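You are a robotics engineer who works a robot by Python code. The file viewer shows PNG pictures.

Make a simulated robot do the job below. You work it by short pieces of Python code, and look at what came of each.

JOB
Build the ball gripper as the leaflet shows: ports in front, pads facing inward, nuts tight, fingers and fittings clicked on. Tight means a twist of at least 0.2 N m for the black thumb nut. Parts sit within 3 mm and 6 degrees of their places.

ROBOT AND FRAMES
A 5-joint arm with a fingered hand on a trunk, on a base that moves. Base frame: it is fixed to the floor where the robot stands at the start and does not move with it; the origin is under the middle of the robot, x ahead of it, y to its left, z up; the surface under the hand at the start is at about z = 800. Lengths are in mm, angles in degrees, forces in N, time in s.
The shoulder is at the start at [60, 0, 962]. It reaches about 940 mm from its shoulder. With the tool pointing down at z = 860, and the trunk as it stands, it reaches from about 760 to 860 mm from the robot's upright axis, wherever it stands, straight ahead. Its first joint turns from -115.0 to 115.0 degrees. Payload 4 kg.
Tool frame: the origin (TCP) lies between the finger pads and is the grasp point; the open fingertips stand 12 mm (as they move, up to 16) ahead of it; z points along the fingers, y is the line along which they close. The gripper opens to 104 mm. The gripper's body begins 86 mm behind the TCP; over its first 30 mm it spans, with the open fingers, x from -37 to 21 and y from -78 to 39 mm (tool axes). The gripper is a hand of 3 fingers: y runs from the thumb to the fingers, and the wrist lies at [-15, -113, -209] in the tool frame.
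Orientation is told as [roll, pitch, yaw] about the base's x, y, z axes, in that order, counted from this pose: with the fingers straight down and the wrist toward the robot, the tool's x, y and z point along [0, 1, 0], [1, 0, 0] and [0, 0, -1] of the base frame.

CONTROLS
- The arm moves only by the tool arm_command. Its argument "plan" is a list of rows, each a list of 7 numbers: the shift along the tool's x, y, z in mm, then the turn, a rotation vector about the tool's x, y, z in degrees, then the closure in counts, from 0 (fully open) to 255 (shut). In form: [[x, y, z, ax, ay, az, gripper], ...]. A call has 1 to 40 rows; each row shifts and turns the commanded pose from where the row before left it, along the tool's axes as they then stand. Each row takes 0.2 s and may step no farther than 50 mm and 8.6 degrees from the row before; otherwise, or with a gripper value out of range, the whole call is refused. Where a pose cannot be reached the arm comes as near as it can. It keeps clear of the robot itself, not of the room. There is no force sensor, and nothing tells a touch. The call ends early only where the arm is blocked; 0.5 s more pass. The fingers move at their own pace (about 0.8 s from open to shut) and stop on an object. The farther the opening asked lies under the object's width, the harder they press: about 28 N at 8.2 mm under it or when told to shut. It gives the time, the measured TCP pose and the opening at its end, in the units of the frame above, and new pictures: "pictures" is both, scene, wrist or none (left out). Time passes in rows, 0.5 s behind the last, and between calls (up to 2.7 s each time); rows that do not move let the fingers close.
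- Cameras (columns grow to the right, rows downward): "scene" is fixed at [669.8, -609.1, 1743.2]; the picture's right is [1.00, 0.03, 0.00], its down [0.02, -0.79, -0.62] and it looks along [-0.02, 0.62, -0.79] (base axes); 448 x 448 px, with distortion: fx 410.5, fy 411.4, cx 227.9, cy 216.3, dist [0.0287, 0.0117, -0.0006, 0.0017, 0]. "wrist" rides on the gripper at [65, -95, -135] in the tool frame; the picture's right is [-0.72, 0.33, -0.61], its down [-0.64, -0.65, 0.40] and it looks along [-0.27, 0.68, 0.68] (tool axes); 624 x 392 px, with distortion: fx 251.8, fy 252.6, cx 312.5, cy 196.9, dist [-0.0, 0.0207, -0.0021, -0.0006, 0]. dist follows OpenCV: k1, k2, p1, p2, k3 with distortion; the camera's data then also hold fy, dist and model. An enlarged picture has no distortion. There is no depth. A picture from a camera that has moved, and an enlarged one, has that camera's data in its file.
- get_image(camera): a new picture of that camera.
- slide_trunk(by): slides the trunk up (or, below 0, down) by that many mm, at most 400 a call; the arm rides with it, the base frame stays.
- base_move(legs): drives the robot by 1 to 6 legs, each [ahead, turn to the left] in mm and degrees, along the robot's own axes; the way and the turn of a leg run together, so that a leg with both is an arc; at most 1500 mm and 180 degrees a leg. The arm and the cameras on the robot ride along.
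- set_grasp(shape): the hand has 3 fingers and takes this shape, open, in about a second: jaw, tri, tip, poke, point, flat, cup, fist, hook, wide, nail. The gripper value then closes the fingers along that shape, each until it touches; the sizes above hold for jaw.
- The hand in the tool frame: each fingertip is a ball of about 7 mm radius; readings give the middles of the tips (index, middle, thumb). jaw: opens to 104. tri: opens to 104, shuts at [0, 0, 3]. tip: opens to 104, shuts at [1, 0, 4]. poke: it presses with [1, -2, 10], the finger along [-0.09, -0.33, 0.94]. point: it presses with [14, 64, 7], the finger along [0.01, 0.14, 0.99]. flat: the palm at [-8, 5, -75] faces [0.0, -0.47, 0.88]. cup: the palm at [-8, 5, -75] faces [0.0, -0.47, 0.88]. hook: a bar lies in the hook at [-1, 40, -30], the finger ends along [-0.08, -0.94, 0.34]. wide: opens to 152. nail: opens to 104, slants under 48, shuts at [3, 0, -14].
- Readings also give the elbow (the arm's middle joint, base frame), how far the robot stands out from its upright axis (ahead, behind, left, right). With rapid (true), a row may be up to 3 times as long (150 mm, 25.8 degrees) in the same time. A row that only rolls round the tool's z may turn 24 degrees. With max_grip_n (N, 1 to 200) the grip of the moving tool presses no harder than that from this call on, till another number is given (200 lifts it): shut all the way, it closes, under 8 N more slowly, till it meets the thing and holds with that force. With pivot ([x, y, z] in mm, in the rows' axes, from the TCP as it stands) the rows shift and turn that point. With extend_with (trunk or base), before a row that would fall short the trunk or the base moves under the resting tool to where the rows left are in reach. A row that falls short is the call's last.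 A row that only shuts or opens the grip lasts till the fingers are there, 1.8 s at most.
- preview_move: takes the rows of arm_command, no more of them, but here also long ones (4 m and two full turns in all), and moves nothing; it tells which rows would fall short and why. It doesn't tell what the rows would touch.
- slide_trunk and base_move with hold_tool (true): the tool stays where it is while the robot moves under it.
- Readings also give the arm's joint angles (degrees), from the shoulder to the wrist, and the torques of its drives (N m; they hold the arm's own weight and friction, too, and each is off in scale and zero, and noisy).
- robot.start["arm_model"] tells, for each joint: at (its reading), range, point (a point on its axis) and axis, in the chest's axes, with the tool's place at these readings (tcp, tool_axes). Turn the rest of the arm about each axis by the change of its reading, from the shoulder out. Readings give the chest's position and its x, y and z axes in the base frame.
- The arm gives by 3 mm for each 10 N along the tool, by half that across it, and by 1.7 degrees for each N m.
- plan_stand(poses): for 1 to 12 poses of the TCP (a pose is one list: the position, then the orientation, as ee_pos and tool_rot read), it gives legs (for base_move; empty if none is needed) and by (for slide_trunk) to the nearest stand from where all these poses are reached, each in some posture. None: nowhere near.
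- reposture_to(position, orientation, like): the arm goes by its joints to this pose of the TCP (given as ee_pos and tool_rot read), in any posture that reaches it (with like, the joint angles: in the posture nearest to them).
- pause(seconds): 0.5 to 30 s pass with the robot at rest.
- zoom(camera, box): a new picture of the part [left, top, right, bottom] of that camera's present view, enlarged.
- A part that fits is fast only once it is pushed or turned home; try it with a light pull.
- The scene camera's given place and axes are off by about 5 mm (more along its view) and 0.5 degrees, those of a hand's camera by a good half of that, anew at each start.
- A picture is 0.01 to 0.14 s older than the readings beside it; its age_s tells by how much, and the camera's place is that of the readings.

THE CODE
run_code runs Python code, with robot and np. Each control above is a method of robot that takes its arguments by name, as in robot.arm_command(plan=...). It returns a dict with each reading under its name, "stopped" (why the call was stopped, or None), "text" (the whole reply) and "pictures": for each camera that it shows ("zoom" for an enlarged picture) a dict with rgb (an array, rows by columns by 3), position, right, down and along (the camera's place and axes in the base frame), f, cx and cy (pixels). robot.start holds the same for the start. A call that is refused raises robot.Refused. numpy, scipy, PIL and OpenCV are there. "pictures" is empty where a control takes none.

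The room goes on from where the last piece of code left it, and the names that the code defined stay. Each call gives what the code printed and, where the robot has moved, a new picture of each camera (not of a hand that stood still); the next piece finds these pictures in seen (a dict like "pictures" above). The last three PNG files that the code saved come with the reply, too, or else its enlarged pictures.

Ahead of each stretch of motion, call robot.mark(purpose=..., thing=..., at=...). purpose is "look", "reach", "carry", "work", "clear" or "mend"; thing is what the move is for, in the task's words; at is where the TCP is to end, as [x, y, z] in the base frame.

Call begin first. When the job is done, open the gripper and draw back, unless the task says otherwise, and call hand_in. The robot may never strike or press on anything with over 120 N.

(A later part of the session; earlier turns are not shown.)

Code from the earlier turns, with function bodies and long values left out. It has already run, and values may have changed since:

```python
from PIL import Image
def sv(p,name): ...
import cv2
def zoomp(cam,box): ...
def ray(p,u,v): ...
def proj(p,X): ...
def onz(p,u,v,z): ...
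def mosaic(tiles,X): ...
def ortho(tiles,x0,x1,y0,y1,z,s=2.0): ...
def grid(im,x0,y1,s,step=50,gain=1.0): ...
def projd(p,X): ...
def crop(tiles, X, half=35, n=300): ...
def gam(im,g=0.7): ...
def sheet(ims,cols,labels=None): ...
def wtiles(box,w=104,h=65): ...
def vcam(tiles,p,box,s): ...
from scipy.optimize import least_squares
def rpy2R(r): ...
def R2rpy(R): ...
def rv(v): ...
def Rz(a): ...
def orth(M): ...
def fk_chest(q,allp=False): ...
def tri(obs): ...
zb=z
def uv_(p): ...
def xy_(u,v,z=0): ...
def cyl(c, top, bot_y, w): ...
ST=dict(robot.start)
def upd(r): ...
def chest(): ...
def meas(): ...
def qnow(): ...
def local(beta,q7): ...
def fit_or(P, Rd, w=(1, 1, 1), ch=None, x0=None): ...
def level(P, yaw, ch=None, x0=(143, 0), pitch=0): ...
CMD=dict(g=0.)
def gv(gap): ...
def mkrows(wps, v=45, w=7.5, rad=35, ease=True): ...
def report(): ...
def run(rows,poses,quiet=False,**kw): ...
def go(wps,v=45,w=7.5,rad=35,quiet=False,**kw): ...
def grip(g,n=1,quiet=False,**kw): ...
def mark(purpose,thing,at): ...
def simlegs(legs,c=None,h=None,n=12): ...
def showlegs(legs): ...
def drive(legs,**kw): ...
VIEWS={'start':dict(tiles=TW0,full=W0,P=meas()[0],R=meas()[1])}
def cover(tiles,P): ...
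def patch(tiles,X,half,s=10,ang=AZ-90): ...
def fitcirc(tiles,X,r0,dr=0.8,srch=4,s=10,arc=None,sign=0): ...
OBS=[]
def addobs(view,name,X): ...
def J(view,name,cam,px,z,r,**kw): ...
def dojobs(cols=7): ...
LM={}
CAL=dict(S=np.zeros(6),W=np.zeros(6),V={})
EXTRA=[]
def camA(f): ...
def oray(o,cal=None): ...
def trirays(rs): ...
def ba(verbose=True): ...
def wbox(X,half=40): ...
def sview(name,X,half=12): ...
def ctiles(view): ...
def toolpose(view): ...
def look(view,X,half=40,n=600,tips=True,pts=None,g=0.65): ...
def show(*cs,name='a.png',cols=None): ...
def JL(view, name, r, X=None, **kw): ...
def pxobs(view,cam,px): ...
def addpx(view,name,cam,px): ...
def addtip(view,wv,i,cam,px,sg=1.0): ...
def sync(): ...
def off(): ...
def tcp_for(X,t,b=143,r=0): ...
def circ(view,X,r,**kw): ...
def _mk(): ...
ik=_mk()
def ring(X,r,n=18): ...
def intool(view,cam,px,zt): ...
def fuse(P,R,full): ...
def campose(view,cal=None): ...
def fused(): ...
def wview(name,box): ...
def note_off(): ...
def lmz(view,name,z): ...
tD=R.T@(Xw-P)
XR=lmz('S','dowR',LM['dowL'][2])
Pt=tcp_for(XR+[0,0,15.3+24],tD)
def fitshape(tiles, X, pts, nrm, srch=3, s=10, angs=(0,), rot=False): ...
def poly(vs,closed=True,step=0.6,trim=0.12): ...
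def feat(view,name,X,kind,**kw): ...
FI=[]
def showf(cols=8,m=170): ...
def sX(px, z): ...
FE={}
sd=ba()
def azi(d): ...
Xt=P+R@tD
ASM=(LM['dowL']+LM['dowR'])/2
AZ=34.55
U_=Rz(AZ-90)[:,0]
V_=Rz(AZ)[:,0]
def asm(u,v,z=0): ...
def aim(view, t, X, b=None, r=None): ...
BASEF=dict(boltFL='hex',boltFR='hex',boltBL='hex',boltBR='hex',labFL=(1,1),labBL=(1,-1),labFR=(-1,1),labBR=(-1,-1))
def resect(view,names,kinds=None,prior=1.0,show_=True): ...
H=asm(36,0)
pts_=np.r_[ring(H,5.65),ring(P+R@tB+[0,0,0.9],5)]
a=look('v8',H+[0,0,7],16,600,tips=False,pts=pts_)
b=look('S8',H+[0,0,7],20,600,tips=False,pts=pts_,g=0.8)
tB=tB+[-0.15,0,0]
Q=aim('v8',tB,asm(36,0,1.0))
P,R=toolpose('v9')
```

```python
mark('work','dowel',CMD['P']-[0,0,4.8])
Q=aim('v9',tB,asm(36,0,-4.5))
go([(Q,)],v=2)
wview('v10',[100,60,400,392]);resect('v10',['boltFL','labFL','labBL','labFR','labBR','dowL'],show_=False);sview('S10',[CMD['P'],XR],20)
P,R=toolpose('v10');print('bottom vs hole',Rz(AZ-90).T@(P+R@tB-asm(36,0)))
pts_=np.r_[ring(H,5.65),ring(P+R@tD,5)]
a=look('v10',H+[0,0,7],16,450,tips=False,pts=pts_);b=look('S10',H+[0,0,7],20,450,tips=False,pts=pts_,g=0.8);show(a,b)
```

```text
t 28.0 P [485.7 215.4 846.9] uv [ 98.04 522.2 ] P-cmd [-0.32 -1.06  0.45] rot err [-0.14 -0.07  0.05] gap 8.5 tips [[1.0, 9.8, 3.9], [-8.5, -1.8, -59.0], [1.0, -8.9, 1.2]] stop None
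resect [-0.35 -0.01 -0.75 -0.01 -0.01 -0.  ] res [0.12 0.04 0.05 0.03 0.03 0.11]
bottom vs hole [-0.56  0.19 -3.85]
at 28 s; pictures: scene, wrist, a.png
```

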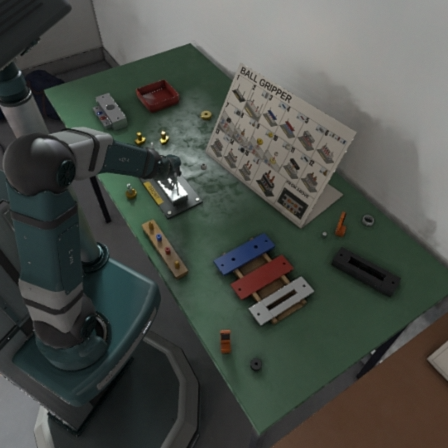

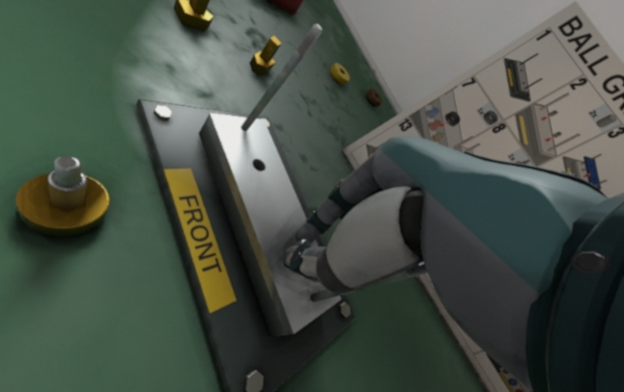

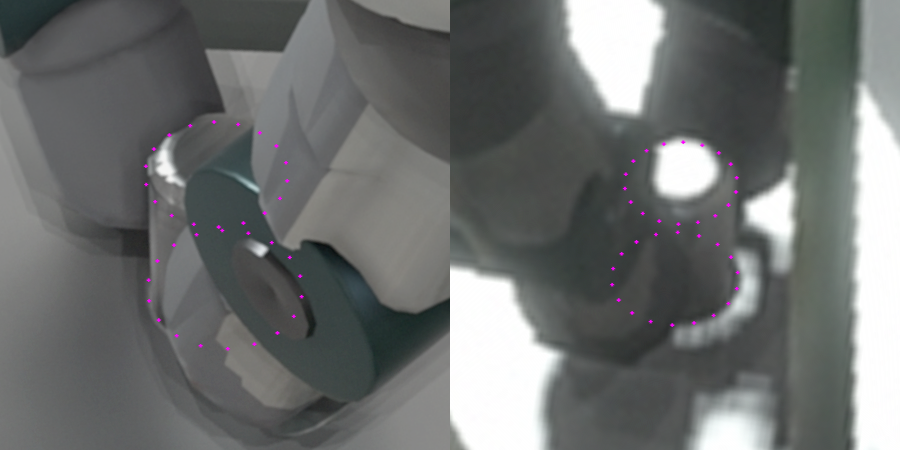

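```python
mark('clear','dowel',CMD['P']+[0,0,14])
grip(gv(19),quiet=True);go([(CMD['P']+[0,0,14],)],v=10)
wview('v11',[100,60,400,392]);resect('v11',['boltFL','labFL','labBL','labFR','labBR','dowL'],show_=False);sview('S11',[CMD['P'],XR],20)
pts_=np.r_[ring(H,5.65),ring(H+[0,0,5],5)]
a=look('v11',H+[0,0,7],16,450,tips=False,pts=pts_);b=look('S11',H+[0,0,7],20,450,tips=False,pts=pts_,g=0.8);show(a,b)
```

```text
t 30.4 P [486.3 216.2 860.2] uv [ 97.72 523.14] P-cmd [ 0.28 -0.26 -0.25] rot err [-0.14 -0.07  0.05] gap 19.1 tips [[-0.1, 17.9, 4.0], [-8.8, -3.9, -48.3], [-0.8, -17.0, 3.3]] stop None
resect [-0.92 -0.06 -0.77  0.    0.02 -0.03] res [0.04 0.04 0.05 0.02 0.03 0.09]
at 30 s; pictures: scene, wrist, a.png
```

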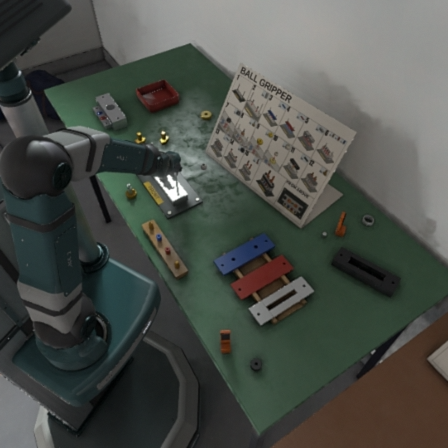

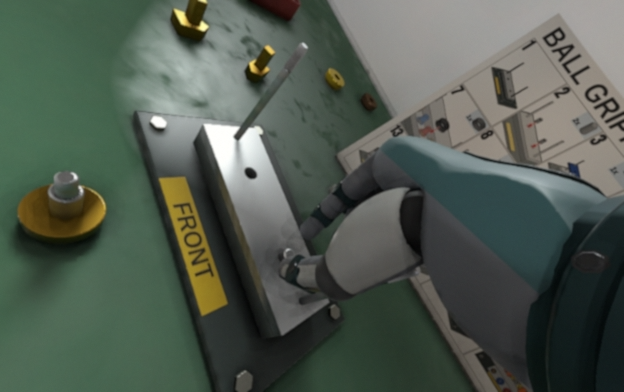

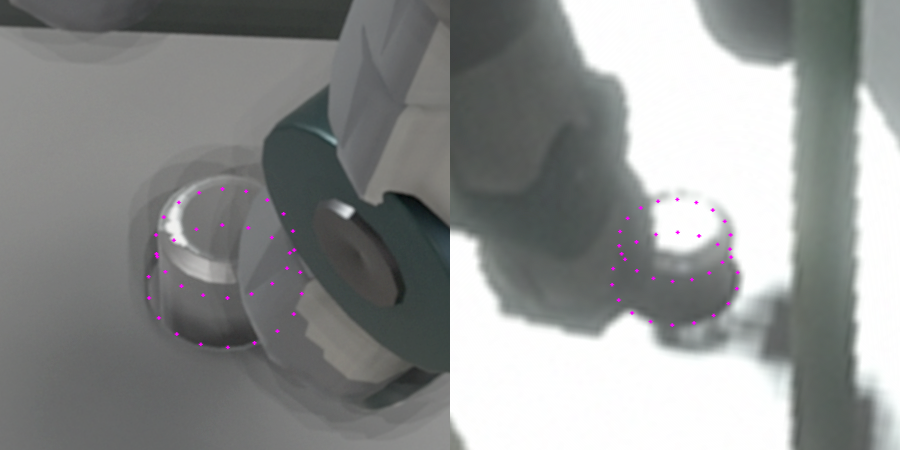

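```python
def U3(X): return np.r_[uv_(X),X[2]]
Xf=np.array([966,92,830.]);a=look('v1',Xf,45,600,tips=False);b=look('S',Xf,45,600,tips=False);show(a,b);print(U3(LM['dowA']))
```

```text
[461.54 798.84 817.63]
at 30 s; pictures: a.png
```

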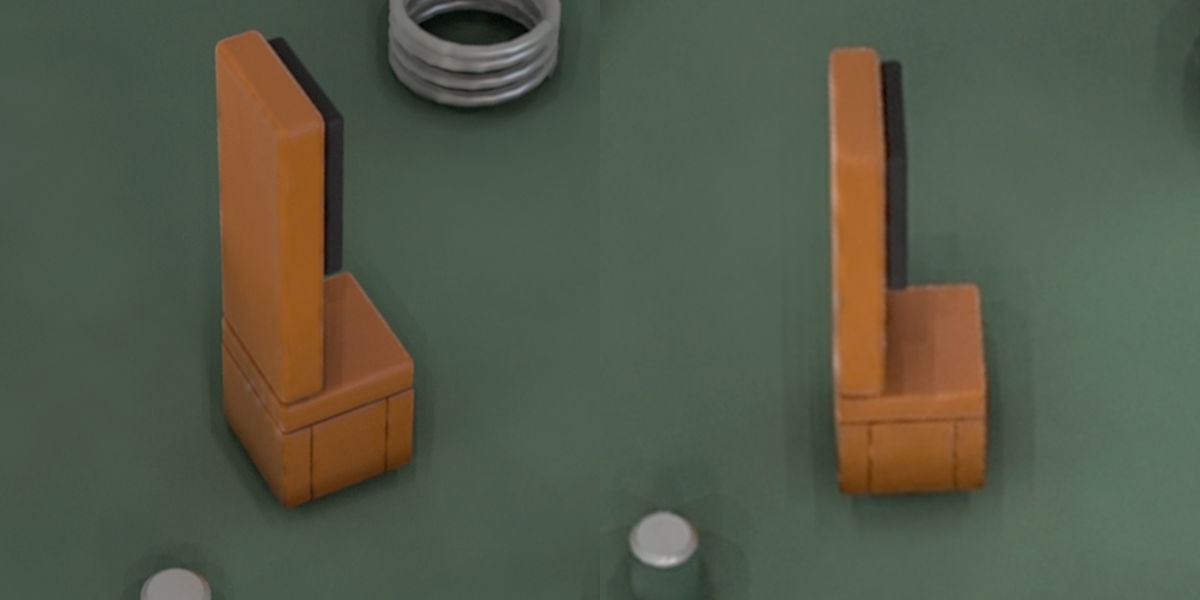

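```python
FA={}
for nm,pa,pb in [('topFL',(277,137),(233,162)),('topFR',(324,120),(284,160)),('topBL',(215,42),(230,48)),('blkFR',(414,362),(387,391)),('blkBR',(349,270),(377,285)),('botFR',(413,462),(386,489)),('botFL',(287,508),(239,494))]:
    X,e=tri([(a,pa),(b,pb)]);FA[nm]=X;print(nm,U3(X),np.round(e,2))
print(azi(FA['topBL']-FA['topFL'])-AZ,azi(FA['botFR']-FA['botFL'])-AZ)
XA=LM['dowA']
def lean_of(R): return np.degrees(np.arcsin(R[2,0]))
for yaw in (-30,-35,-38,-42):
    br=level(XA,AZ+yaw);R=ik(XA,*br)[1];R2=ik(asm(-36,0,10),*br)[1]
    print(yaw,br,'lean',lean_of(R).round(1),'place yaw',(azi(R2[:,1])-AZ).round(1),ik(XA,*br)[0],ik(asm(-36,0,10),*br)[0])
    P=XA*[1,1,0]+[0,0,817]
    print('  finger corners in tool',[(R.T@(FA[k]-P)).round().tolist() for k in('topFL','topFR','blkFR')],(R.T@(FA['botFL']+[0,0,20]-P)).round(),' studs',R2.T@(asm(71,0,93)-asm(-36,0,11)),R2.T@(asm(-71,0,93)-asm(-36,0,11)))
```

```text
topFL [471.75 830.2  878.8 ] [0.17 0.17]
topFR [477.52 834.78 878.44] [0.26 0.26]
topBL [460.14 847.83 879.4 ] [0.1 0.1]
blkFR [489.93 843.96 823.52] [0.24 0.24]
blkBR [477.9  860.53 824.38] [0.11 0.11]
botFR [490.56 842.99 801.75] [0.04 0.04]
botFL [472.97 829.13 803.68] [0.03 0.03]
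33.36215312999899 -51.75886257559645
-30 [139.43  28.38] lean 18.0 place yaw 18.5 [-54.87  37.47  92.1    9.86  28.38] [-103.33   17.44  120.      1.99   28.38]
  finger corners in tool [[26.0, 32.0, -57.0], [23.0, 39.0, -57.0], [0.0, 53.0, -7.0]] [ 7. 32. -5.]  studs [ -71.15  -33.88 -109.37] [ 56.93  11.08 -67.71]
-35 [137.47  34.77] lean 22.7 place yaw 13.4 [-54.66  36.86  94.58   6.03  34.77] [-103.07   17.07  122.09   -1.69   34.77]
  finger corners in tool [[33.0, 32.0, -53.0], [31.0, 39.0, -54.0], [5.0, 53.0, -5.0]] [10. 31. -3.]  studs [ -64.4   -24.82 -115.8 ] [ 63.04   8.12 -62.53]
-38 [136.    38.74] lean 25.8 place yaw 10.4 [-54.54  36.51  96.28   3.2   38.74] [-102.93   16.89  123.56   -4.45   38.74]
  finger corners in tool [[37.0, 31.0, -51.0], [35.0, 38.0, -51.0], [8.0, 53.0, -4.0]] [12. 31. -2.]  studs [ -59.12  -19.29 -119.61] [ 66.66   6.31 -58.87]
-42 [133.57  44.22] lean 30.4 place yaw 6.4 [-54.41  36.11  98.83  -1.37  44.22] [-102.76   16.78  125.77   -8.99   44.22]
  finger corners in tool [[43.0, 30.0, -47.0], [42.0, 37.0, -47.0], [11.0, 53.0, -1.0]] [14. 30.  0.]  studs [ -50.31  -11.84 -124.51] [ 71.46   3.87 -53.17]
at 30 s; pictures: none, as the robot has not moved
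```

```python
brA=level(XA,AZ-40);RA=ik(XA,*brA)[1]
TIP=np.array([-0.3,-0.3,3.0])
PA=tcp_for([XA[0],XA[1],813.8],TIP,*brA)
mark('reach','dowel',PA)
P0=CMD['P'].copy()
go([(P0*[1,1,0]+[0,0,975],),(xy_(330,630,970),(140+brA[0])/2,brA[1]*0.6),(PA-110*RA[:,2]-15*RA[:,1],*brA),(PA-22*RA[:,2],*brA,gv(19))],rad=35)
wview('v12',[100,60,400,392]);sview('S12',[CMD['P'],XA],20)
a=look('v12',XA+[0,0,12],40,600,pts=np.r_[ring(XA,5)]);b=look('S12',XA+[0,0,12],50,600,pts=ring(XA,5),g=0.6);show(a,b)
```

```text
t 34.3 P [917.3  60.9 836.1] uv [470.06 790.06] P-cmd [-1.61 -0.56  0.08] rot err [ 0.09 -0.11  0.01] gap 19.1 tips [[-0.1, 17.9, 4.0], [-9.2, -3.9, -47.5], [-0.8, -17.0, 3.3]] stop None
at 34 s; pictures: scene, wrist, a.png
```

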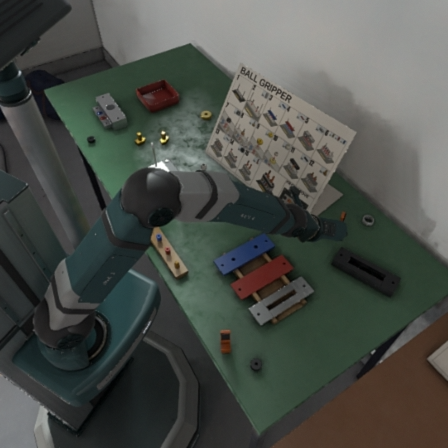

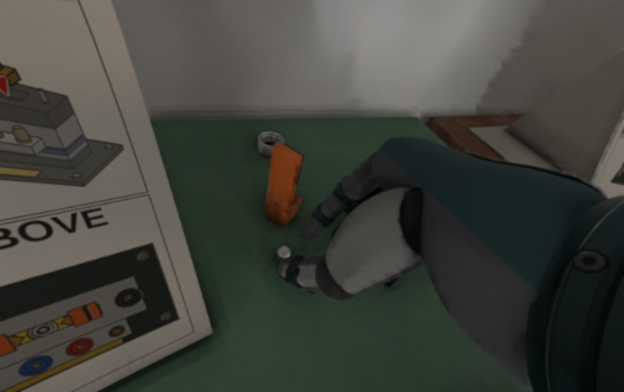

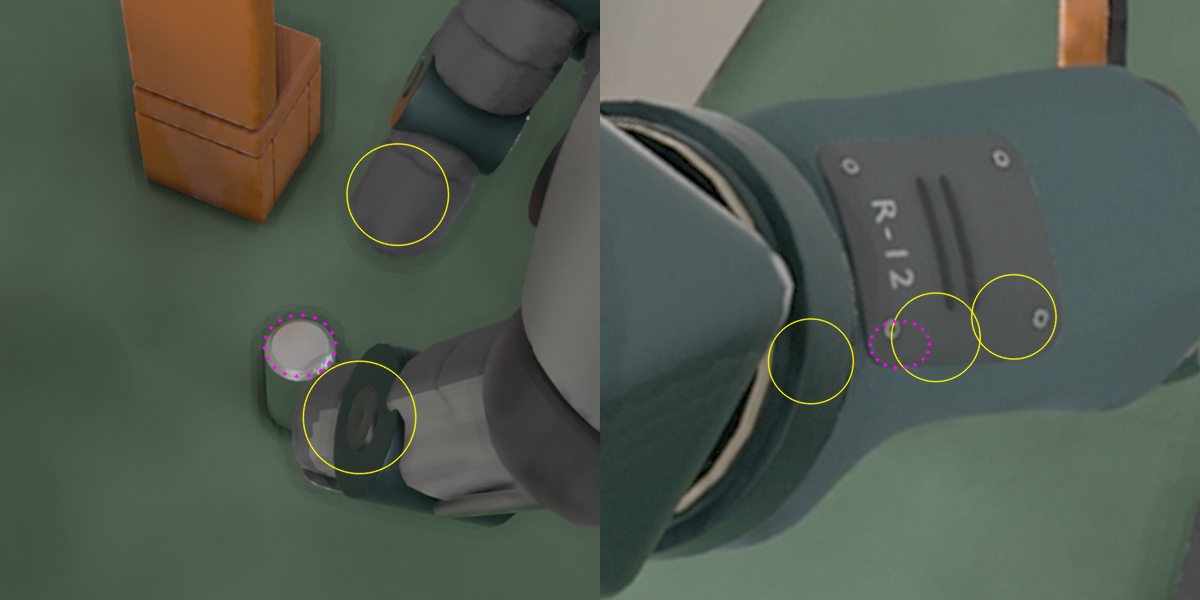

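```python
feat('v12','dowA',XA,5.0,dr=0.1,srch=2,arc=(-30,270));FI.clear()
sd=ba();XA=LM['dowA'];print(XA)
Q=aim('v12',TIP,[XA[0],XA[1],XA[2]-3.7])
go([(Q,None,None,gv(17))],v=9)
wview('v13',[240,170,380,310])
Xw,rr,im=circ('v13',XA,5,dr=0.05,srch=2,arc=(0,230));P,R=toolpose('v13');print(Xw-XA,rr,R.T@(Xw-[0,0,3.7]-P))
a=look('v13',XA+[0,0,0],28,600,pts=np.r_[ring(Xw,5)]);show(a)
```

```text
S [-2.8   7.9  -8.73  0.19  0.18 -0.15] [1.88 1.51 2.17 0.11 0.09 0.06]
W [ 0.66  0.63 -1.21  0.03  0.07 -0.39] [0.57 0.56 0.78 0.09 0.1  0.07]
rms 0.07400750355028654 []
v5 [-0.17  0.02 -0.12  0.    0.    0.  ]
v7 [ 0.5   0.22  0.81  0.03  0.01 -0.02]
v8 [ 0.28 -0.08 -0.31 -0.01 -0.02 -0.01]
v9 [-0.15  0.09 -0.3  -0.01 -0.01 -0.01]
[919.42  73.14 817.62]
t 35.5 P [919.3  73.4 815.8] uv [460.9  798.79] P-cmd [-1.07  1.07 -0.36] rot err [0.02 0.1  0.12] gap 17.2 tips [[0.5, 16.3, 3.7], [-9.2, -3.9, -47.5], [0.7, -16.0, 2.5]] stop None
[-0.54  1.17  0.  ] 4.838891592249906 [-0.19 -0.43  2.86]
at 35 s; pictures: scene, wrist, a.png
```

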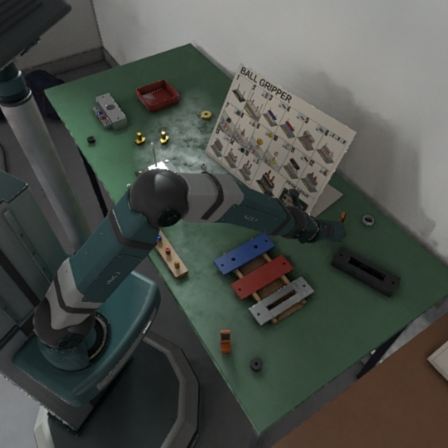

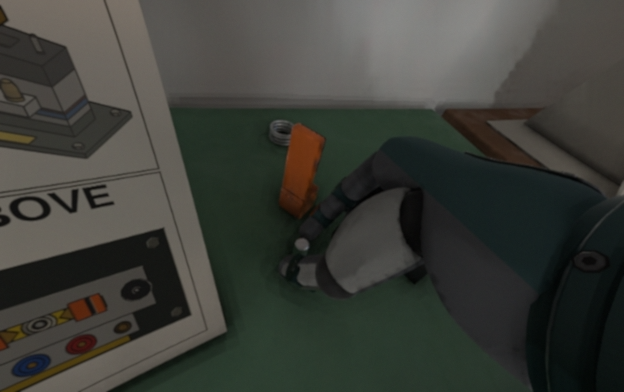

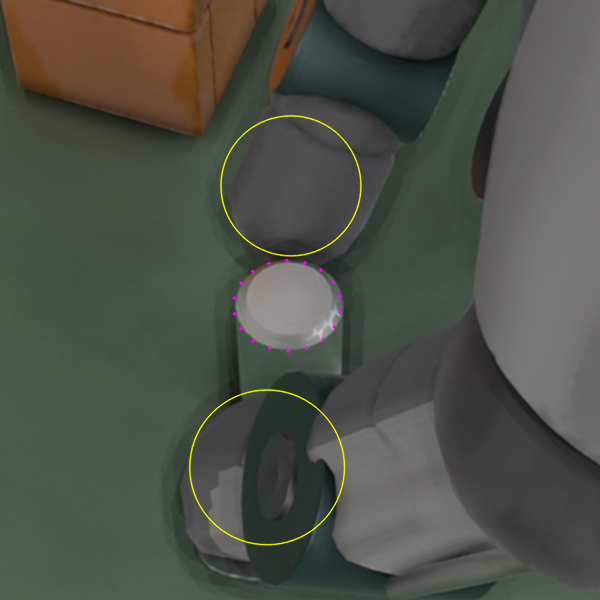

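```python
grip(255,max_grip_n=10)
wview('v14',[240,170,380,310])
Xw,rr,im=circ('v14',XA,5,dr=0.05,srch=2,arc=(0,230));P,R=toolpose('v14');tD=R.T@(Xw-P);dnD=R.T@[0,0,-1.];print(Xw-XA,rr,tD)
a=look('v14',XA,18,450,tips=False,pts=np.r_[ring(Xw,5)])
assert 7<ST['finger_gap']<10.5
tB=tD+15.3*dnD
Pt=tcp_for(asm(-36,0,7),tB,*brA)
mark('carry','dowel',Pt-[0,0,11])
P0=CMD['P'].copy()
go([(P0-30*RA[:,2]+[0,0,10],),(P0-100*RA[:,2]-25*RA[:,1]+[0,0,30],),(xy_(300,610,975),),(Pt*[1,1,0]+[0,0,975],),(Pt+[0,0,25],),(Pt,)],rad=35)
wview('v15',[100,30,420,392]);sview('S15',[CMD['P'],XR],20)
H=asm(-36,0);b=look('v15',H+[0,0,7],110,900,tips=False,pts=ring(H,5.65));show(b);show(a,name='b.png')
```

```text
t 36.8 P [919.5  73.3 815.7] uv [461.1 798.9] P-cmd [-0.87  0.97 -0.46] rot err [0.02 0.1  0.12] gap 5.7 tips [[1.0, 9.9, 4.0], [-8.7, -2.6, -52.1], [0.8, -9.0, 3.4]] stop None
[-0.64  0.66  0.  ] 4.8138046157529955 [ 1.25 -0.71 -0.68]
Traceback (most recent call last):
  File "code38", line 6, in <module>
    assert 7<ST['finger_gap']<10.5
           ^^^^^^^^^^^^^^^^^^^^^^^
AssertionError
at 37 s; pictures: scene, wrist, 401_zoom.png, 402_zoom.png, 403_zoom.png
```

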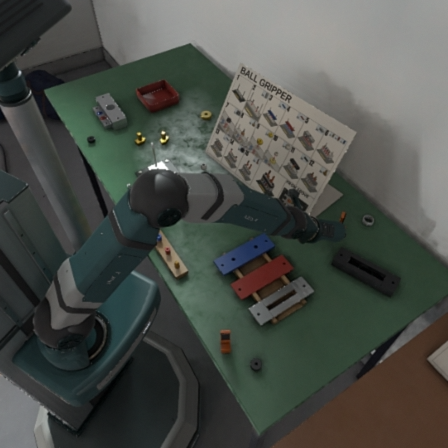

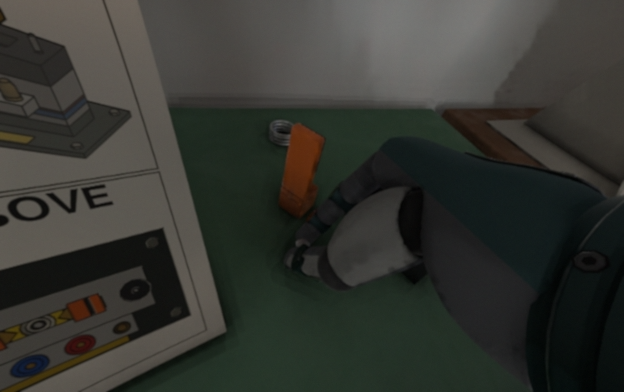

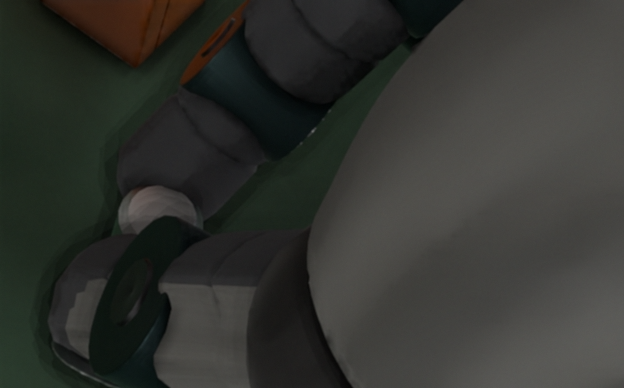

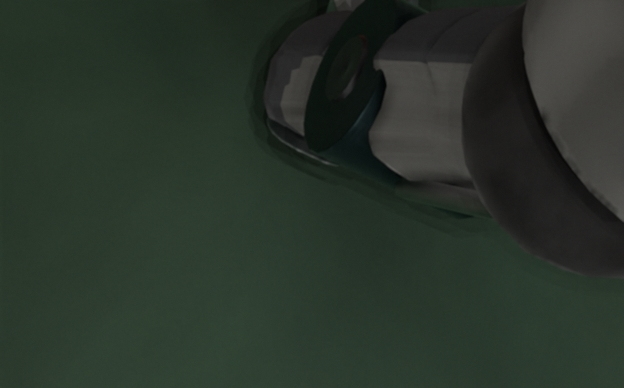

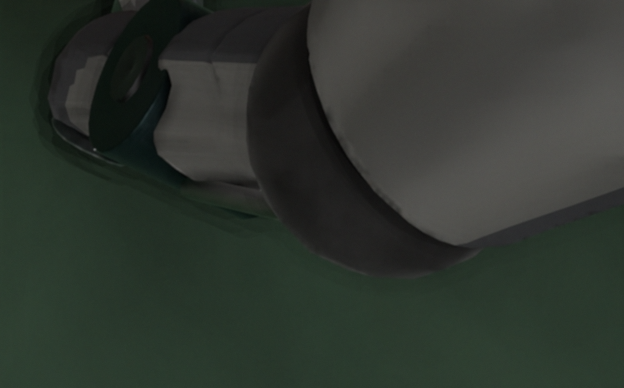

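```python
_wt=wtiles
def wtiles(box,w=104,h=65):
    Image.fromarray(np.zeros((8,8,3),np.uint8)).save('a.png');return _wt(box,w,h)
tB=tD+15.3*dnD
Pt=tcp_for(asm(-36,0,7),tB,*brA)
mark('carry','dowel',Pt-[0,0,11])
P0=CMD['P'].copy()
go([(P0-30*RA[:,2]+[0,0,10],),(P0-100*RA[:,2]-25*RA[:,1]+[0,0,30],),(xy_(300,610,975),),(Pt*[1,1,0]+[0,0,975],),(Pt+[0,0,25],),(Pt,)],rad=35)
wview('v15',[100,30,420,392]);sview('S15',[CMD['P'],XR],20)
H=asm(-36,0);b=look('v15',H+[0,0,7],110,800,tips=False,pts=ring(H,5.65));c=look('S15',H+[0,0,12],30,500,tips=False,pts=ring(H,5.65),g=0.8);show(b,c)
```

```text
t 40.9 P [446.  270.4 853.9] uv [ 30.23 520.69] P-cmd [ 0.16 -3.46 -2.02] rot err [-0.22 -0.2   0.08] gap 5.0 tips [[1.0, 9.9, 4.0], [-7.6, -3.2, -57.6], [0.8, -9.0, 3.4]] stop None
at 41 s; pictures: scene, wrist, a.png
```

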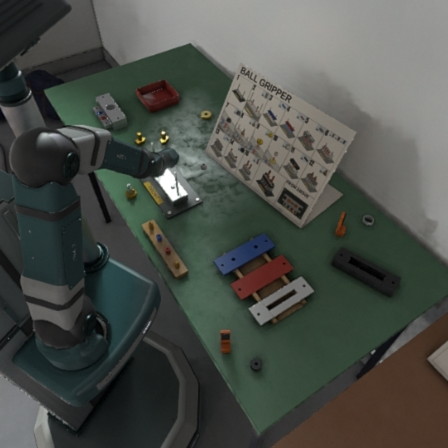

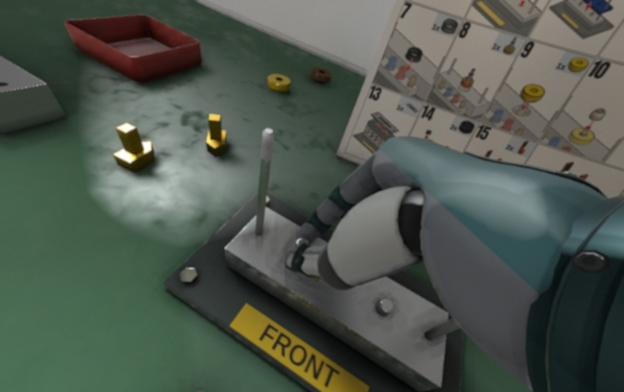

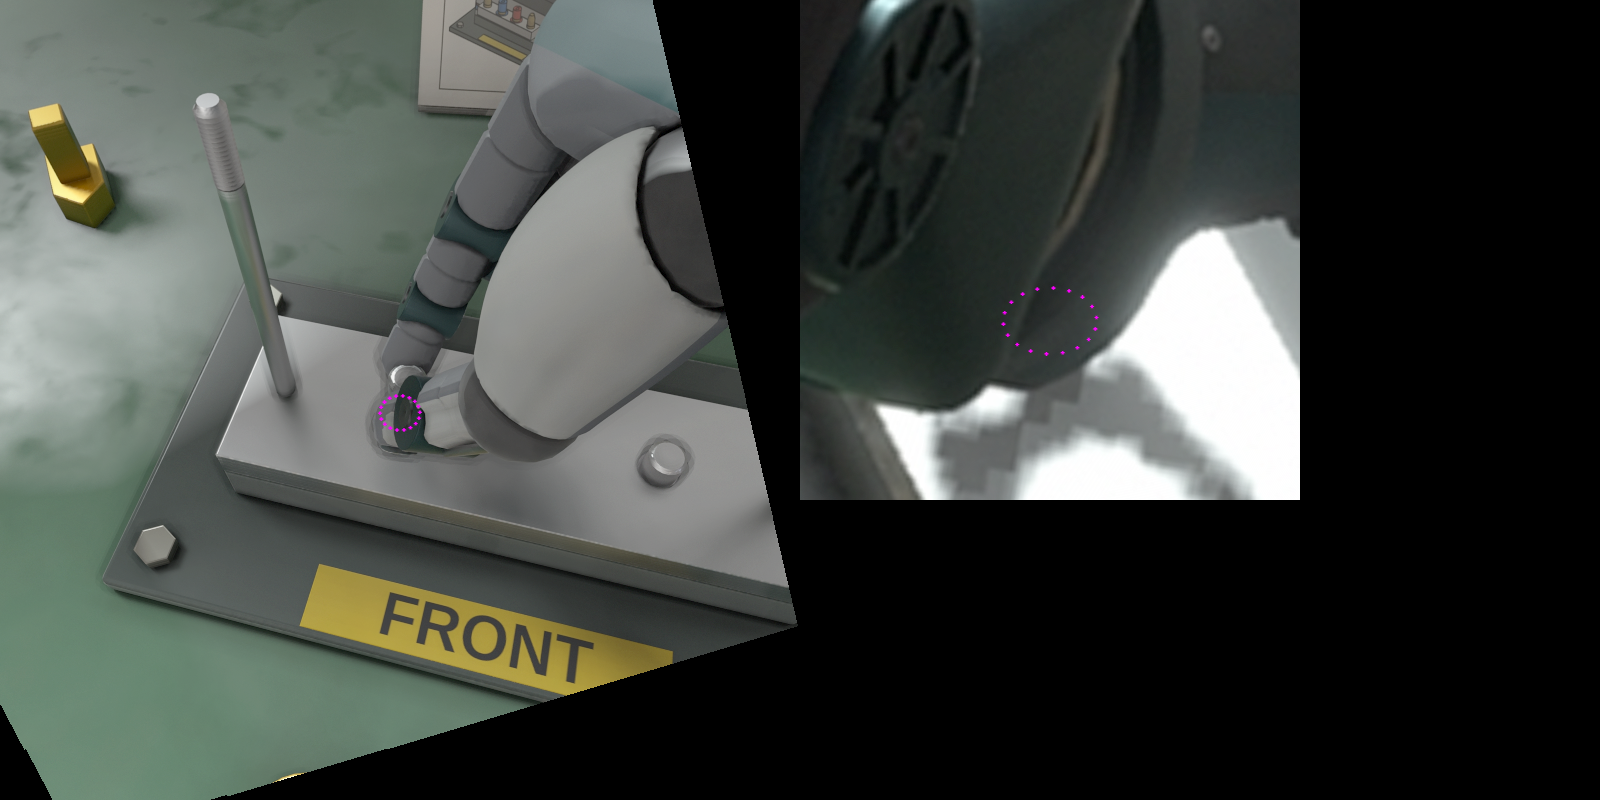

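```python
resect('v15',['boltFL','labFL','labBL','labBR'],show_=False)
def toolview(view,t,half=20,n=500,g=0.65,pts=None,up=(0,0,-1)):
    # crop fixed in the tool frame
    P,R=toolpose(view);ts=[dict(x,position=R.T@(x['position']-P),right=R.T@x['right'],down=R.T@x['down'],along=R.T@x['along']) for x in ctiles(view)]
    c=ts[0]['position'];a=np.array(t,float)-c;L=np.linalg.norm(a);a/=L;r=np.cross(a,up);r/=np.linalg.norm(r);d=np.cross(a,r)
    gg=(np.arange(n)-(n-1)/2)*2*half/n;A,Bq=np.meshgrid(gg,gg);o=dict(position=c,right=r,down=d,along=a,f=L*n/(2*half),cx=(n-1)/2,cy=(n-1)/2)
    o['rgb']=mosaic(ts,np.array(t,float)+A[...,None]*r+Bq[...,None]*d);im=gam(o['rgb'],g).copy()
    if pts is not None:
        for uv in proj(o,np.atleast_2d(pts)): cv2.circle(im,(int(uv[0]*16),int(uv[1]*16)),18,(255,0,255),-1,cv2.LINE_AA,4)
    o['im']=im;return o
P,R=toolpose('v14');rg=(ring(P+R@tD,5)-P)@R
a=toolview('v14',tD,12,500,pts=rg,up=-dnD);b=toolview('v15',tD,12,500,pts=rg,up=-dnD);show(a,b)
P,R=toolpose('v15');print('bottom vs hole',Rz(AZ-90).T@(P+R@tB-H),R@dnD)
for v_ in ('v15','v7','v8','start','S'):feat(v_,'studL',asm(-71,0,93.5),2.0,dr=0.4,srch=2)
for v_ in ('start','S'):feat(v_,'studR',asm(71,0,93.5),2.0,dr=0.4,srch=2)
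showf()
```

```text
resect [ 0.09  0.4  -0.02 -0.   -0.01  0.04] res [0.02 0.05 0.02 0.06]
bottom vs hole [ 2.37 -1.71  5.52] [ 0. -0. -1.]
code14:29: RuntimeWarning: invalid value encountered in divide
  re=(rr*w).sum(0)/w.sum(0);ex,ey=x[0]+re*cs,x[1]+re*sn;wt=np.sqrt(g.max(0)/g.max())
Traceback (most recent call last):
  File "code40", line 15, in <module>
    for v_ in ('v15','v7','v8','start','S'):feat(v_,'studL',asm(-71,0,93.5),2.0,dr=0.4,srch=2)
                                            ~~~~^^^^^^^^^^^^^^^^^^^^^^^^^^^^^^^^^^^^^^^^^^^^^^
  File "code28", line 36, in feat
    else:Xo,a,v=fitcirc(t,X,kind,**kw);a*=2
                ~~~~~~~^^^^^^^^^^^^^^^
  File "code14", line 30, in fitcirc
    x=least_squares(lambda p:np.r_[wt*(np.hypot(ex-p[0],ey-p[1])-p[2]),0.01*(p[2]-r0*s)/max(dr,0.001)],x,loss='soft_l1',f_scale=0.5).x
      ~~~~~~~~~~~~~^^^^^^^^^^^^^^^^^^^^^^^^^^^^^^^^^^^^^^^^^^^^^^^^^^^^^^^^^^^^^^^^^^^^^^^^^^^^^^^^^^^^^^^^^^^^^^^^^^^^^^^^^^^^^^^^^
ValueError: Residuals are not finite in the initial point.
at 41 s; pictures: a.png
```

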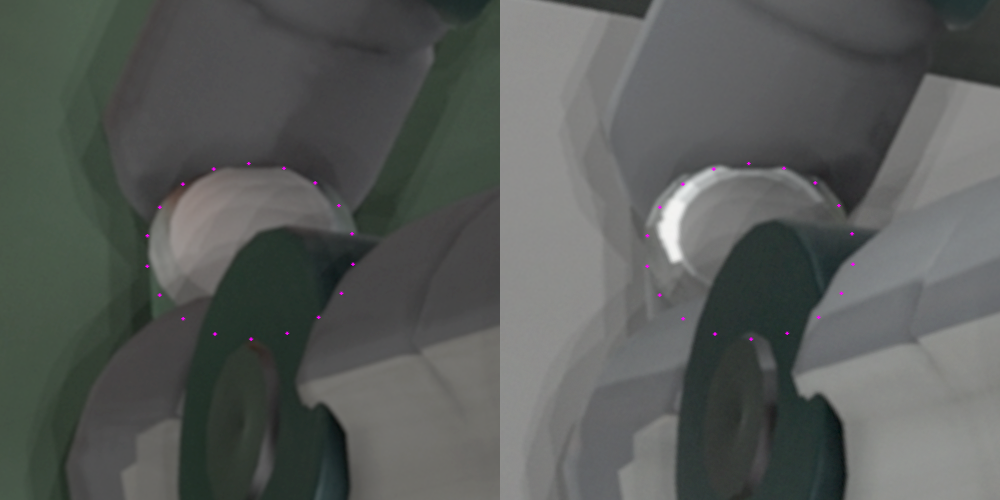

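```python
FI.clear();OBS[:]=[o for o in OBS if o[1] not in('studL','studR')]
NV=[15]
def nview(box,names=None,kinds=None,**kw):
    NV[0]+=1;n=f'v{NV[0]}';wview(n,box)
    if names:resect(n,names,kinds,show_=False,**kw)
    return n
def err(view,t,X):
    P,R=toolpose(view);e=Rz(AZ-90).T@(P+R@t-X);print(view,'error u,v,z',e);return e
tB=tD+15.3*dnD+[0.1,-0.5,0]
nm_=['boltFL','labFL','labBL','labBR'];bx=[150,200,400,392]
go([(aim('v15',tB,H+[0,0,1.5],brA[0]-1.2),brA[0]-1.2)],v=2.5)
n=nview(bx,nm_);e=err(n,tB,H)
if np.hypot(*e[:2])>0.5:
    go([(aim(n,tB,H+[0,0,0.8]),)],v=2);n=nview(bx,nm_);e=err(n,tB,H)
if np.hypot(*e[:2])<0.6:
    mark('work','dowel',CMD['P']-[0,0,5])
    go([(aim(n,tB,H+[0,0,-4.0]),)],v=2);n=nview(bx,nm_);e=err(n,tB,H)
b=toolview(n,tD,12,500,pts=rg,up=-dnD);show(b)
```

```text
t 42.0 P [446.1 275.8 851.3] uv [ 25.84 523.84] P-cmd [-0.16 -0.97 -0.57] rot err [-0.31  0.15  0.05] gap 5.8 tips [[1.0, 9.9, 4.0], [-7.9, -1.8, -59.0], [0.8, -9.0, 3.4]] stop None
resect [-0.39 -0.48  0.6  -0.03 -0.   -0.05] res [ 0.13  0.15  0.17 17.24]
v16 error u,v,z [-1.64 -0.02  3.49]
t 42.8 P [447.  274.4 849.7] uv [ 27.5  523.78] P-cmd [-0.21 -1.03  0.52] rot err [-0.38  0.08 -0.01] gap 5.8 tips [[1.0, 9.9, 4.0], [-7.9, -1.8, -59.0], [0.8, -9.0, 3.4]] stop None
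resect [ 0.24 -0.18  0.98 -0.03 -0.01 -0.04] res [0.15 0.18 0.19 1.95]
v17 error u,v,z [0.89 0.37 2.08]
at 43 s; pictures: scene, wrist, a.png
```

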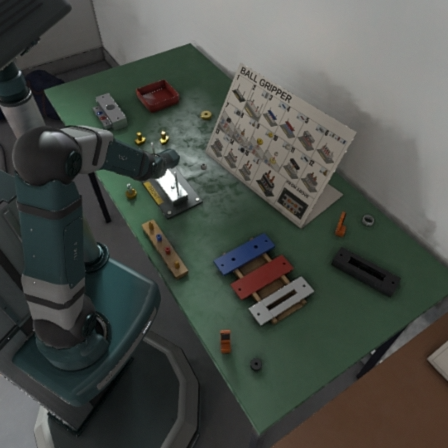

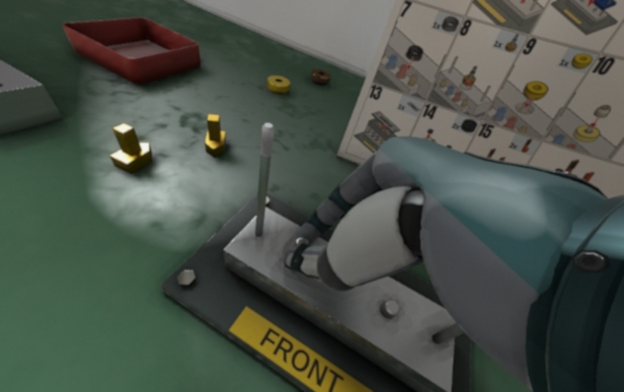

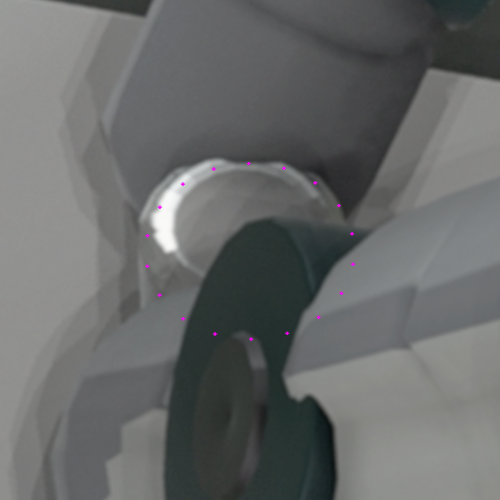

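```python
OBS[:]=[o for o in OBS if not(o[0] in('v16',) or (o[0]=='v17' and o[1]=='labBR'))]
VIEWS['v17']['tiles']=wtiles([100,50,460,392])
SQ=poly([(5.9,5.9),(-5.9,5.9),(-5.9,-5.9),(5.9,-5.9)])
_feat=feat
def feat(view,name,X,kind,**kw):
    if isinstance(kind,dict):
        Xo,a,v=fitshape(ctiles(view),X,*kind['shape'],angs=kind['angs'],rot=True,**kw);c,A=campose(view);d=A.T@(Xo-c)
        OBS[:]=[o for o in OBS if not(o[0]==view and o[1]==name)];OBS.append((view,name,d[0]/d[2],d[1]/d[2]));FI.append((v,f'{view} {name} {a:.1f}'));return Xo
    return _feat(view,name,X,kind,**kw)
for k in('jawA','jawB'):
    BASEF[k]=dict(shape=SQ,angs=range(0,90,4))
    for v_ in('S','start','v7','v15','v17'):feat(v_,k,LM[k],BASEF[k],srch=2.5)
for v_ in('v15','v17'):feat(v_,'cap',LM['cap'],6.3,dr=0.3,srch=5)
for v_ in ('v15','v17','v7','start','S'):feat(v_,'studL',asm(-71,0,93.5),2.0,dr=0.4,srch=2)
for v_ in ('start','S'):feat(v_,'studR',asm(71,0,93.5),2.0,dr=0.4,srch=2)
for v_ in ('v11','v15','v17'):feat(v_,'pinR',asm(36,0,7),5.0,dr=0.1,srch=1.5,**(dict(arc=(90,280)) if v_=='v11' else {}))
showf()
```

```text
code28:19: RuntimeWarning: invalid value encountered in divide
  E=x[:2]+p+N*((o*w).sum(0)/w.sum(0))[:,None];wt=np.sqrt(np.minimum(g.max(0)/np.median(g.max(0)),1));a0=x[2]
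Traceback (most recent call last):
  File "code42", line 13, in <module>
    for v_ in('S','start','v7','v15','v17'):feat(v_,k,LM[k],BASEF[k],srch=2.5)
                                            ~~~~^^^^^^^^^^^^^^^^^^^^^^^^^^^^^^
  File "code42", line 8, in feat
    Xo,a,v=fitshape(ctiles(view),X,*kind['shape'],angs=kind['angs'],rot=True,**kw);c,A=campose(view);d=A.T@(Xo-c)
           ~~~~~~~~^^^^^^^^^^^^^^^^^^^^^^^^^^^^^^^^^^^^^^^^^^^^^^^^^^^^^^^^^^^^^^^
  File "code28", line 20, in fitshape
    x=least_squares(lambda y:np.r_[wt*((E-y[:2]-tf(y[2])[0])*N).sum(1),(y[2]-a0)*(0.01 if rot else 100)],x,loss='soft_l1',f_scale=0.5).x
      ~~~~~~~~~~~~~^^^^^^^^^^^^^^^^^^^^^^^^^^^^^^^^^^^^^^^^^^^^^^^^^^^^^^^^^^^^^^^^^^^^^^^^^^^^^^^^^^^^^^^^^^^^^^^^^^^^^^^^^^^^^^^^^^^
ValueError: Residuals are not finite in the initial point.
at 43 s; pictures: a.png
```

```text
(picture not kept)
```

```python
FI.clear()
def covered(view,X,m=8):
    ts=ctiles(view)
    for d in ([m,0,0],[-m,0,0],[0,m,0],[0,-m,0]):
        Y=np.array(X)+d
        if not any((lambda uv,t:0<uv[0]<t['rgb'].shape[1] and 0<uv[1]<t['rgb'].shape[0] and (Y-t['position'])@t['along']>0)(proj(t,Y),t) for t in ts):return False
    return True
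_feat2=feat
def feat(view,name,X,kind,**kw):
    if not covered(view,X,6):return None
    return _feat2(view,name,X,kind,**kw)
for k in('jawA','jawB'):
    BASEF[k]=dict(shape=SQ,angs=range(0,90,4))
    for v_ in('S','start','v7','v15','v17'):feat(v_,k,LM[k],BASEF[k],srch=2.5)
for v_ in('v15','v17'):feat(v_,'cap',LM['cap'],6.3,dr=0.3,srch=5)
for v_ in ('v15','v17','v7','start','S'):feat(v_,'studL',asm(-71,0,93.5),2.0,dr=0.4,srch=2)
for v_ in ('start','S'):feat(v_,'studR',asm(71,0,93.5),2.0,dr=0.4,srch=2)
for v_ in ('v11','v15','v17'):feat(v_,'pinR',asm(36,0,7),5.0,dr=0.1,srch=1.5,**(dict(arc=(90,280)) if v_=='v11' else {}))
showf()
```

```text
at 43 s; pictures: f.png
```

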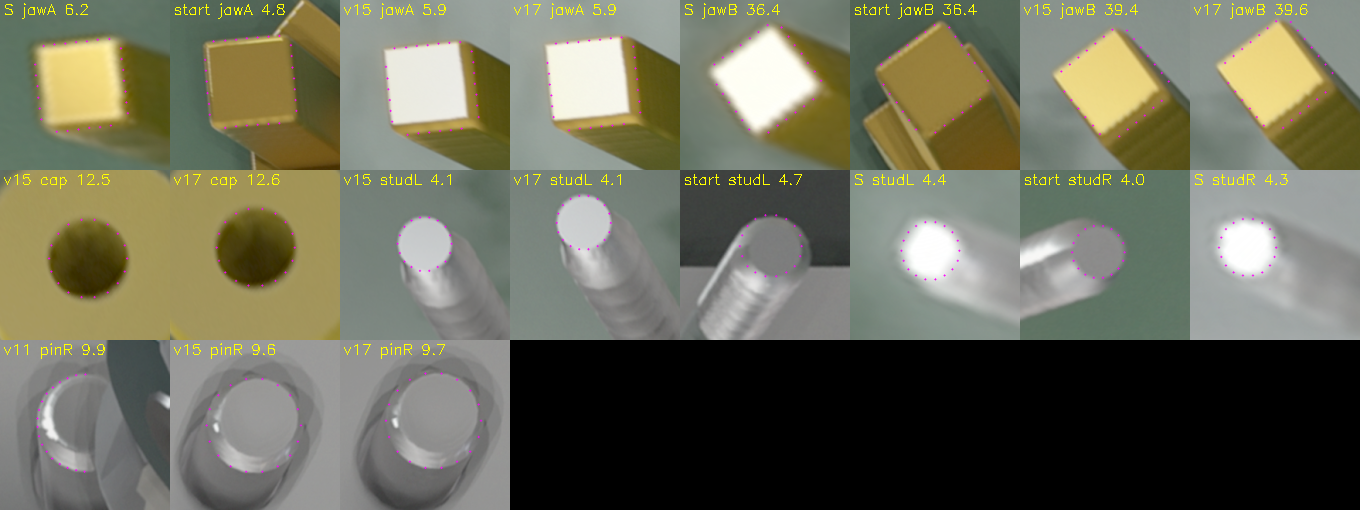

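```python
SQ=poly([(5.15,5.15),(-5.15,5.15),(-5.15,-5.15),(5.15,-5.15)])
for k in('jawA','jawB'):
    BASEF[k]=dict(shape=SQ,angs=range(0,90,4))
    for v_ in('S','start','v15','v17'):feat(v_,k,LM[k],BASEF[k],srch=2.5)
feat('start','studL',asm(-71,0,93.5),2.02,dr=0.02,srch=1.0);FI.clear()
BASEF.update(studL=2.03,studR=2.03,pinR=4.85,cap=6.25)
OBS[:]=[o for o in OBS if not(o[0] in('v9','v10'))]
sd=ba()
for k in ('dowL','dowR','studL','studR','pinR','jawA','jawB','cap','cone'):print(k,U3(LM[k]))
def setasm():
    global ASM
    ASM=(LM['dowL']+LM['dowR'])/2;ASM[:2]=(ASM[:2]+sum(LM[k][:2] for k in('boltFL','boltFR','boltBL','boltBR'))/4)/2;print('ASM',U3(ASM),azi(LM['boltFR']-LM['boltFL'])+90)
setasm();H=asm(-36,0)
err('v15',tB,H);err('v17',tB,H)
```

```text
S [-2.6   8.05 -8.86  0.18  0.17 -0.15] [1.71 1.34 1.89 0.09 0.08 0.05]
W [ 0.44  0.68 -1.06  0.06  0.02 -0.42] [0.46 0.54 0.64 0.08 0.08 0.06]
rms 0.08052539140852111 []
v2 [-0.12 -0.08 -0.13 -0.   -0.    0.01]
v5 [-0.17  0.04 -0.13  0.    0.    0.  ]
v7 [ 0.43  0.16  0.76  0.03  0.01 -0.03]
v8 [ 0.2  -0.14 -0.36 -0.01 -0.02 -0.02]
dowL [ 26.41 521.59 835.27]
dowR [ 98.45 521.54 835.25]
studL [ -8.22 522.17 928.45]
studR [132.47 521.72 929.01]
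pinR [ 98.65 521.67 841.73]
jawA [-168.38  540.09  840.52]
jawB [-130.69  609.9   840.26]
cap [-164.12  794.43  816.84]
cone [ 47.26 657.79 814.76]
ASM [ 62.55 521.63 835.26] 34.610434432136614
v15 error u,v,z [ 2.55 -2.33  5.29]
v17 error u,v,z [0.62 0.61 0.4 ]
at 43 s; pictures: none, as the robot has not moved
```

```python
def resect(view,names,kinds=None,prior=1.0,show_=True,srch=2.5):
    kinds=kinds or BASEF;xy=[];ok=[]
    for nm in names:
        k=kinds[nm]
        if feat(view,nm,LM[nm],k,**(dict(dr=0.05,srch=srch) if isinstance(k,float) else dict(srch=srch))) is not None:xy.append(OBS.pop()[2:]);ok.append(nm)
    X=np.array([LM[n] for n in ok]);xy=np.array(xy);use=np.ones(len(ok),bool)
    def res(x,raw=False):
        c,A=campose(view,dict(CAL,V={view:x}));d=(X-c)@A;e=(d[:,:2]-xy*d[:,2:])*np.minimum(1,220/d[:,2:])
        if raw:return np.linalg.norm(e,axis=1)
        e=e[use]/0.1;return np.r_[(e/np.sqrt(np.sqrt(1+(e**2).sum(1,keepdims=True)/4))).ravel(),x/prior/[.6,.6,.6,.07,.07,.07]]
    for it in range(4):
        s=least_squares(res,np.zeros(6));e=res(s.x,True)
        if (e*use).max()>0.5:use[(e*use).argmax()]=False
        else:break
    CAL['V'][view]=s.x;print('resect',s.x,{k:round(float(x),2) for k,x in zip(ok,e)})
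    VIEWS[view]['obs']=[(view,k,*p) for k,p,u in zip(ok,xy,use) if u]
    if show_:showf()
    else:FI.clear()
nm_=['boltFL','labFL','labBL','studL','pinR','jawA','cap'];bx=[100,60,420,392]
mark('work','dowel',CMD['P']-[0,0,5])
Q=aim('v17',tB+[0.2,0,0],H+[0,0,-4.2])
go([(Q+[0,0,3.8],),(Q,)],v=1.6,rad=0.5);n=nview(bx,nm_);e=err(n,tB,H)
b=toolview(n,tD,12,500,pts=rg,up=-dnD);show(b)
```

```text
t 44.0 P [445.5 273.1 846. ] uv [ 27.72 521.81] P-cmd [-0.97 -2.37  1.52] rot err [-0.31  0.15 -0.09] gap 5.9 tips [[1.0, 9.9, 4.0], [-7.9, -1.8, -59.0], [1.1, -9.4, 3.5]] stop None
resect [ 0.38  0.52 -0.76  0.01 -0.04  0.  ] {'boltFL': 0.03, 'labFL': 0.01, 'labBL': 0.02, 'studL': 0.02, 'pinR': 0.6, 'jawA': 0.03, 'cap': 0.05}
v18 error u,v,z [-0.19 -0.01 -2.89]
at 44 s; pictures: scene, wrist, a.png
```

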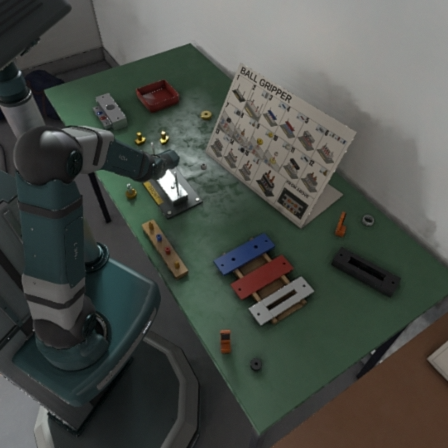

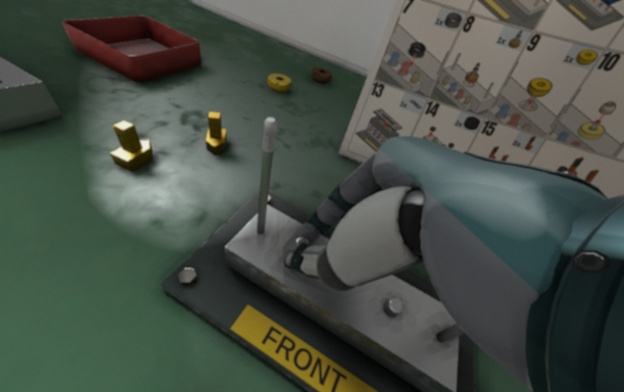

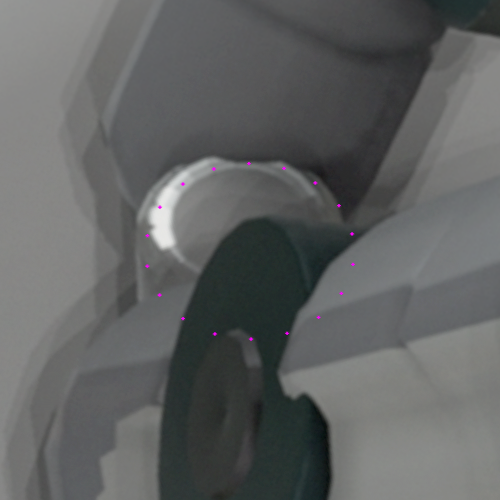

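```python
mark('clear','dowel',CMD['P']+[0,0,30])
grip(gv(19),quiet=True);go([(CMD['P']+[0,0,30],)],v=15)
n=nview([100,60,420,392],['boltFL','labFL','labBL','studL','jawA','cap'])
a=look(n,H+[0,0,7],18,450,tips=False,pts=np.r_[ring(H,5.65),ring(H+[0,0,6.7],5)]);show(a)
```

```text
t 46.5 P [446.6 274.3 873.5] uv [ 27.36 523.4 ] P-cmd [ 0.13 -1.17 -0.98] rot err [-0.38  0.08 -0.09] gap 20.0 tips [[0.0, 16.4, 3.4], [-9.5, -2.9, -46.9], [0.0, -17.5, 2.9]] stop None
resect [ 0.47 -0.42  0.38 -0.04  0.    0.03] {'boltFL': 0.02, 'labFL': 0.01, 'labBL': 0.05, 'studL': 0.06, 'jawA': 0.03, 'cap': 0.04}
at 47 s; pictures: scene, wrist, a.png
```

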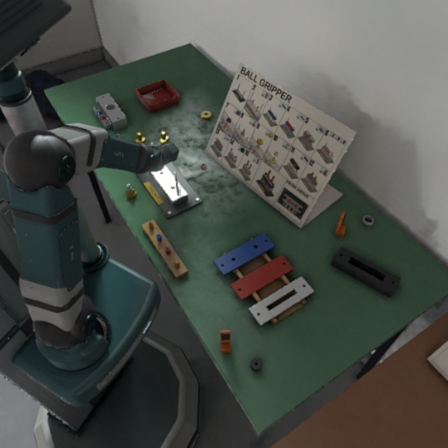

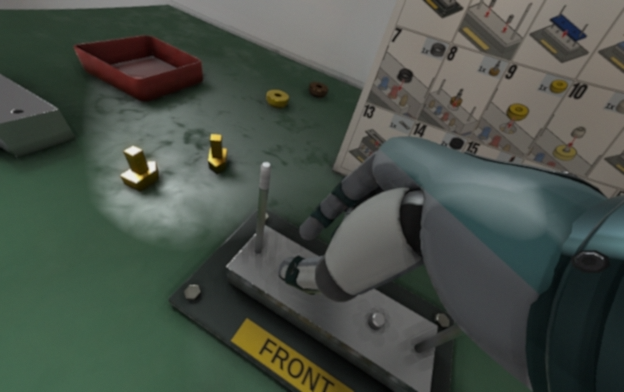

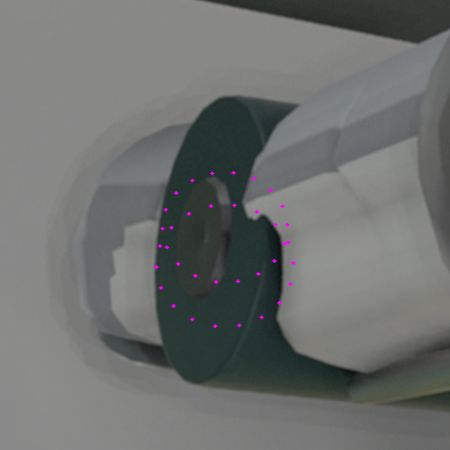

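```python
def onplane(p,px,n,d):
    r=ray(p,*px);return p['position']+r*(d-p['position']@n)/(r@n)
for px in ((5,337),(5,378),(60,378)):print(onplane(zb,(px[0]/1.8,px[1]/1.8),np.array([0,1.,0]),-150))
for px in ((140,215),(130,275),(160,165)):print(onplane(zb,(px[0]/1.8,px[1]/1.8),np.array([1.,0,0]),160))
a=look('S',xy_(450,520,815),75,750,tips=False);b=look('v1',xy_(560,600,815),65,750,tips=False);show(a,b)
```

```text
[ 142.48 -150.    933.28]
[ 110.73 -150.    861.08]
[ 160.45 -150.    863.52]
[160.    51.61 830.95]
[160.    -6.71 809.65]
[160.   119.17 827.81]
at 47 s; pictures: a.png
```

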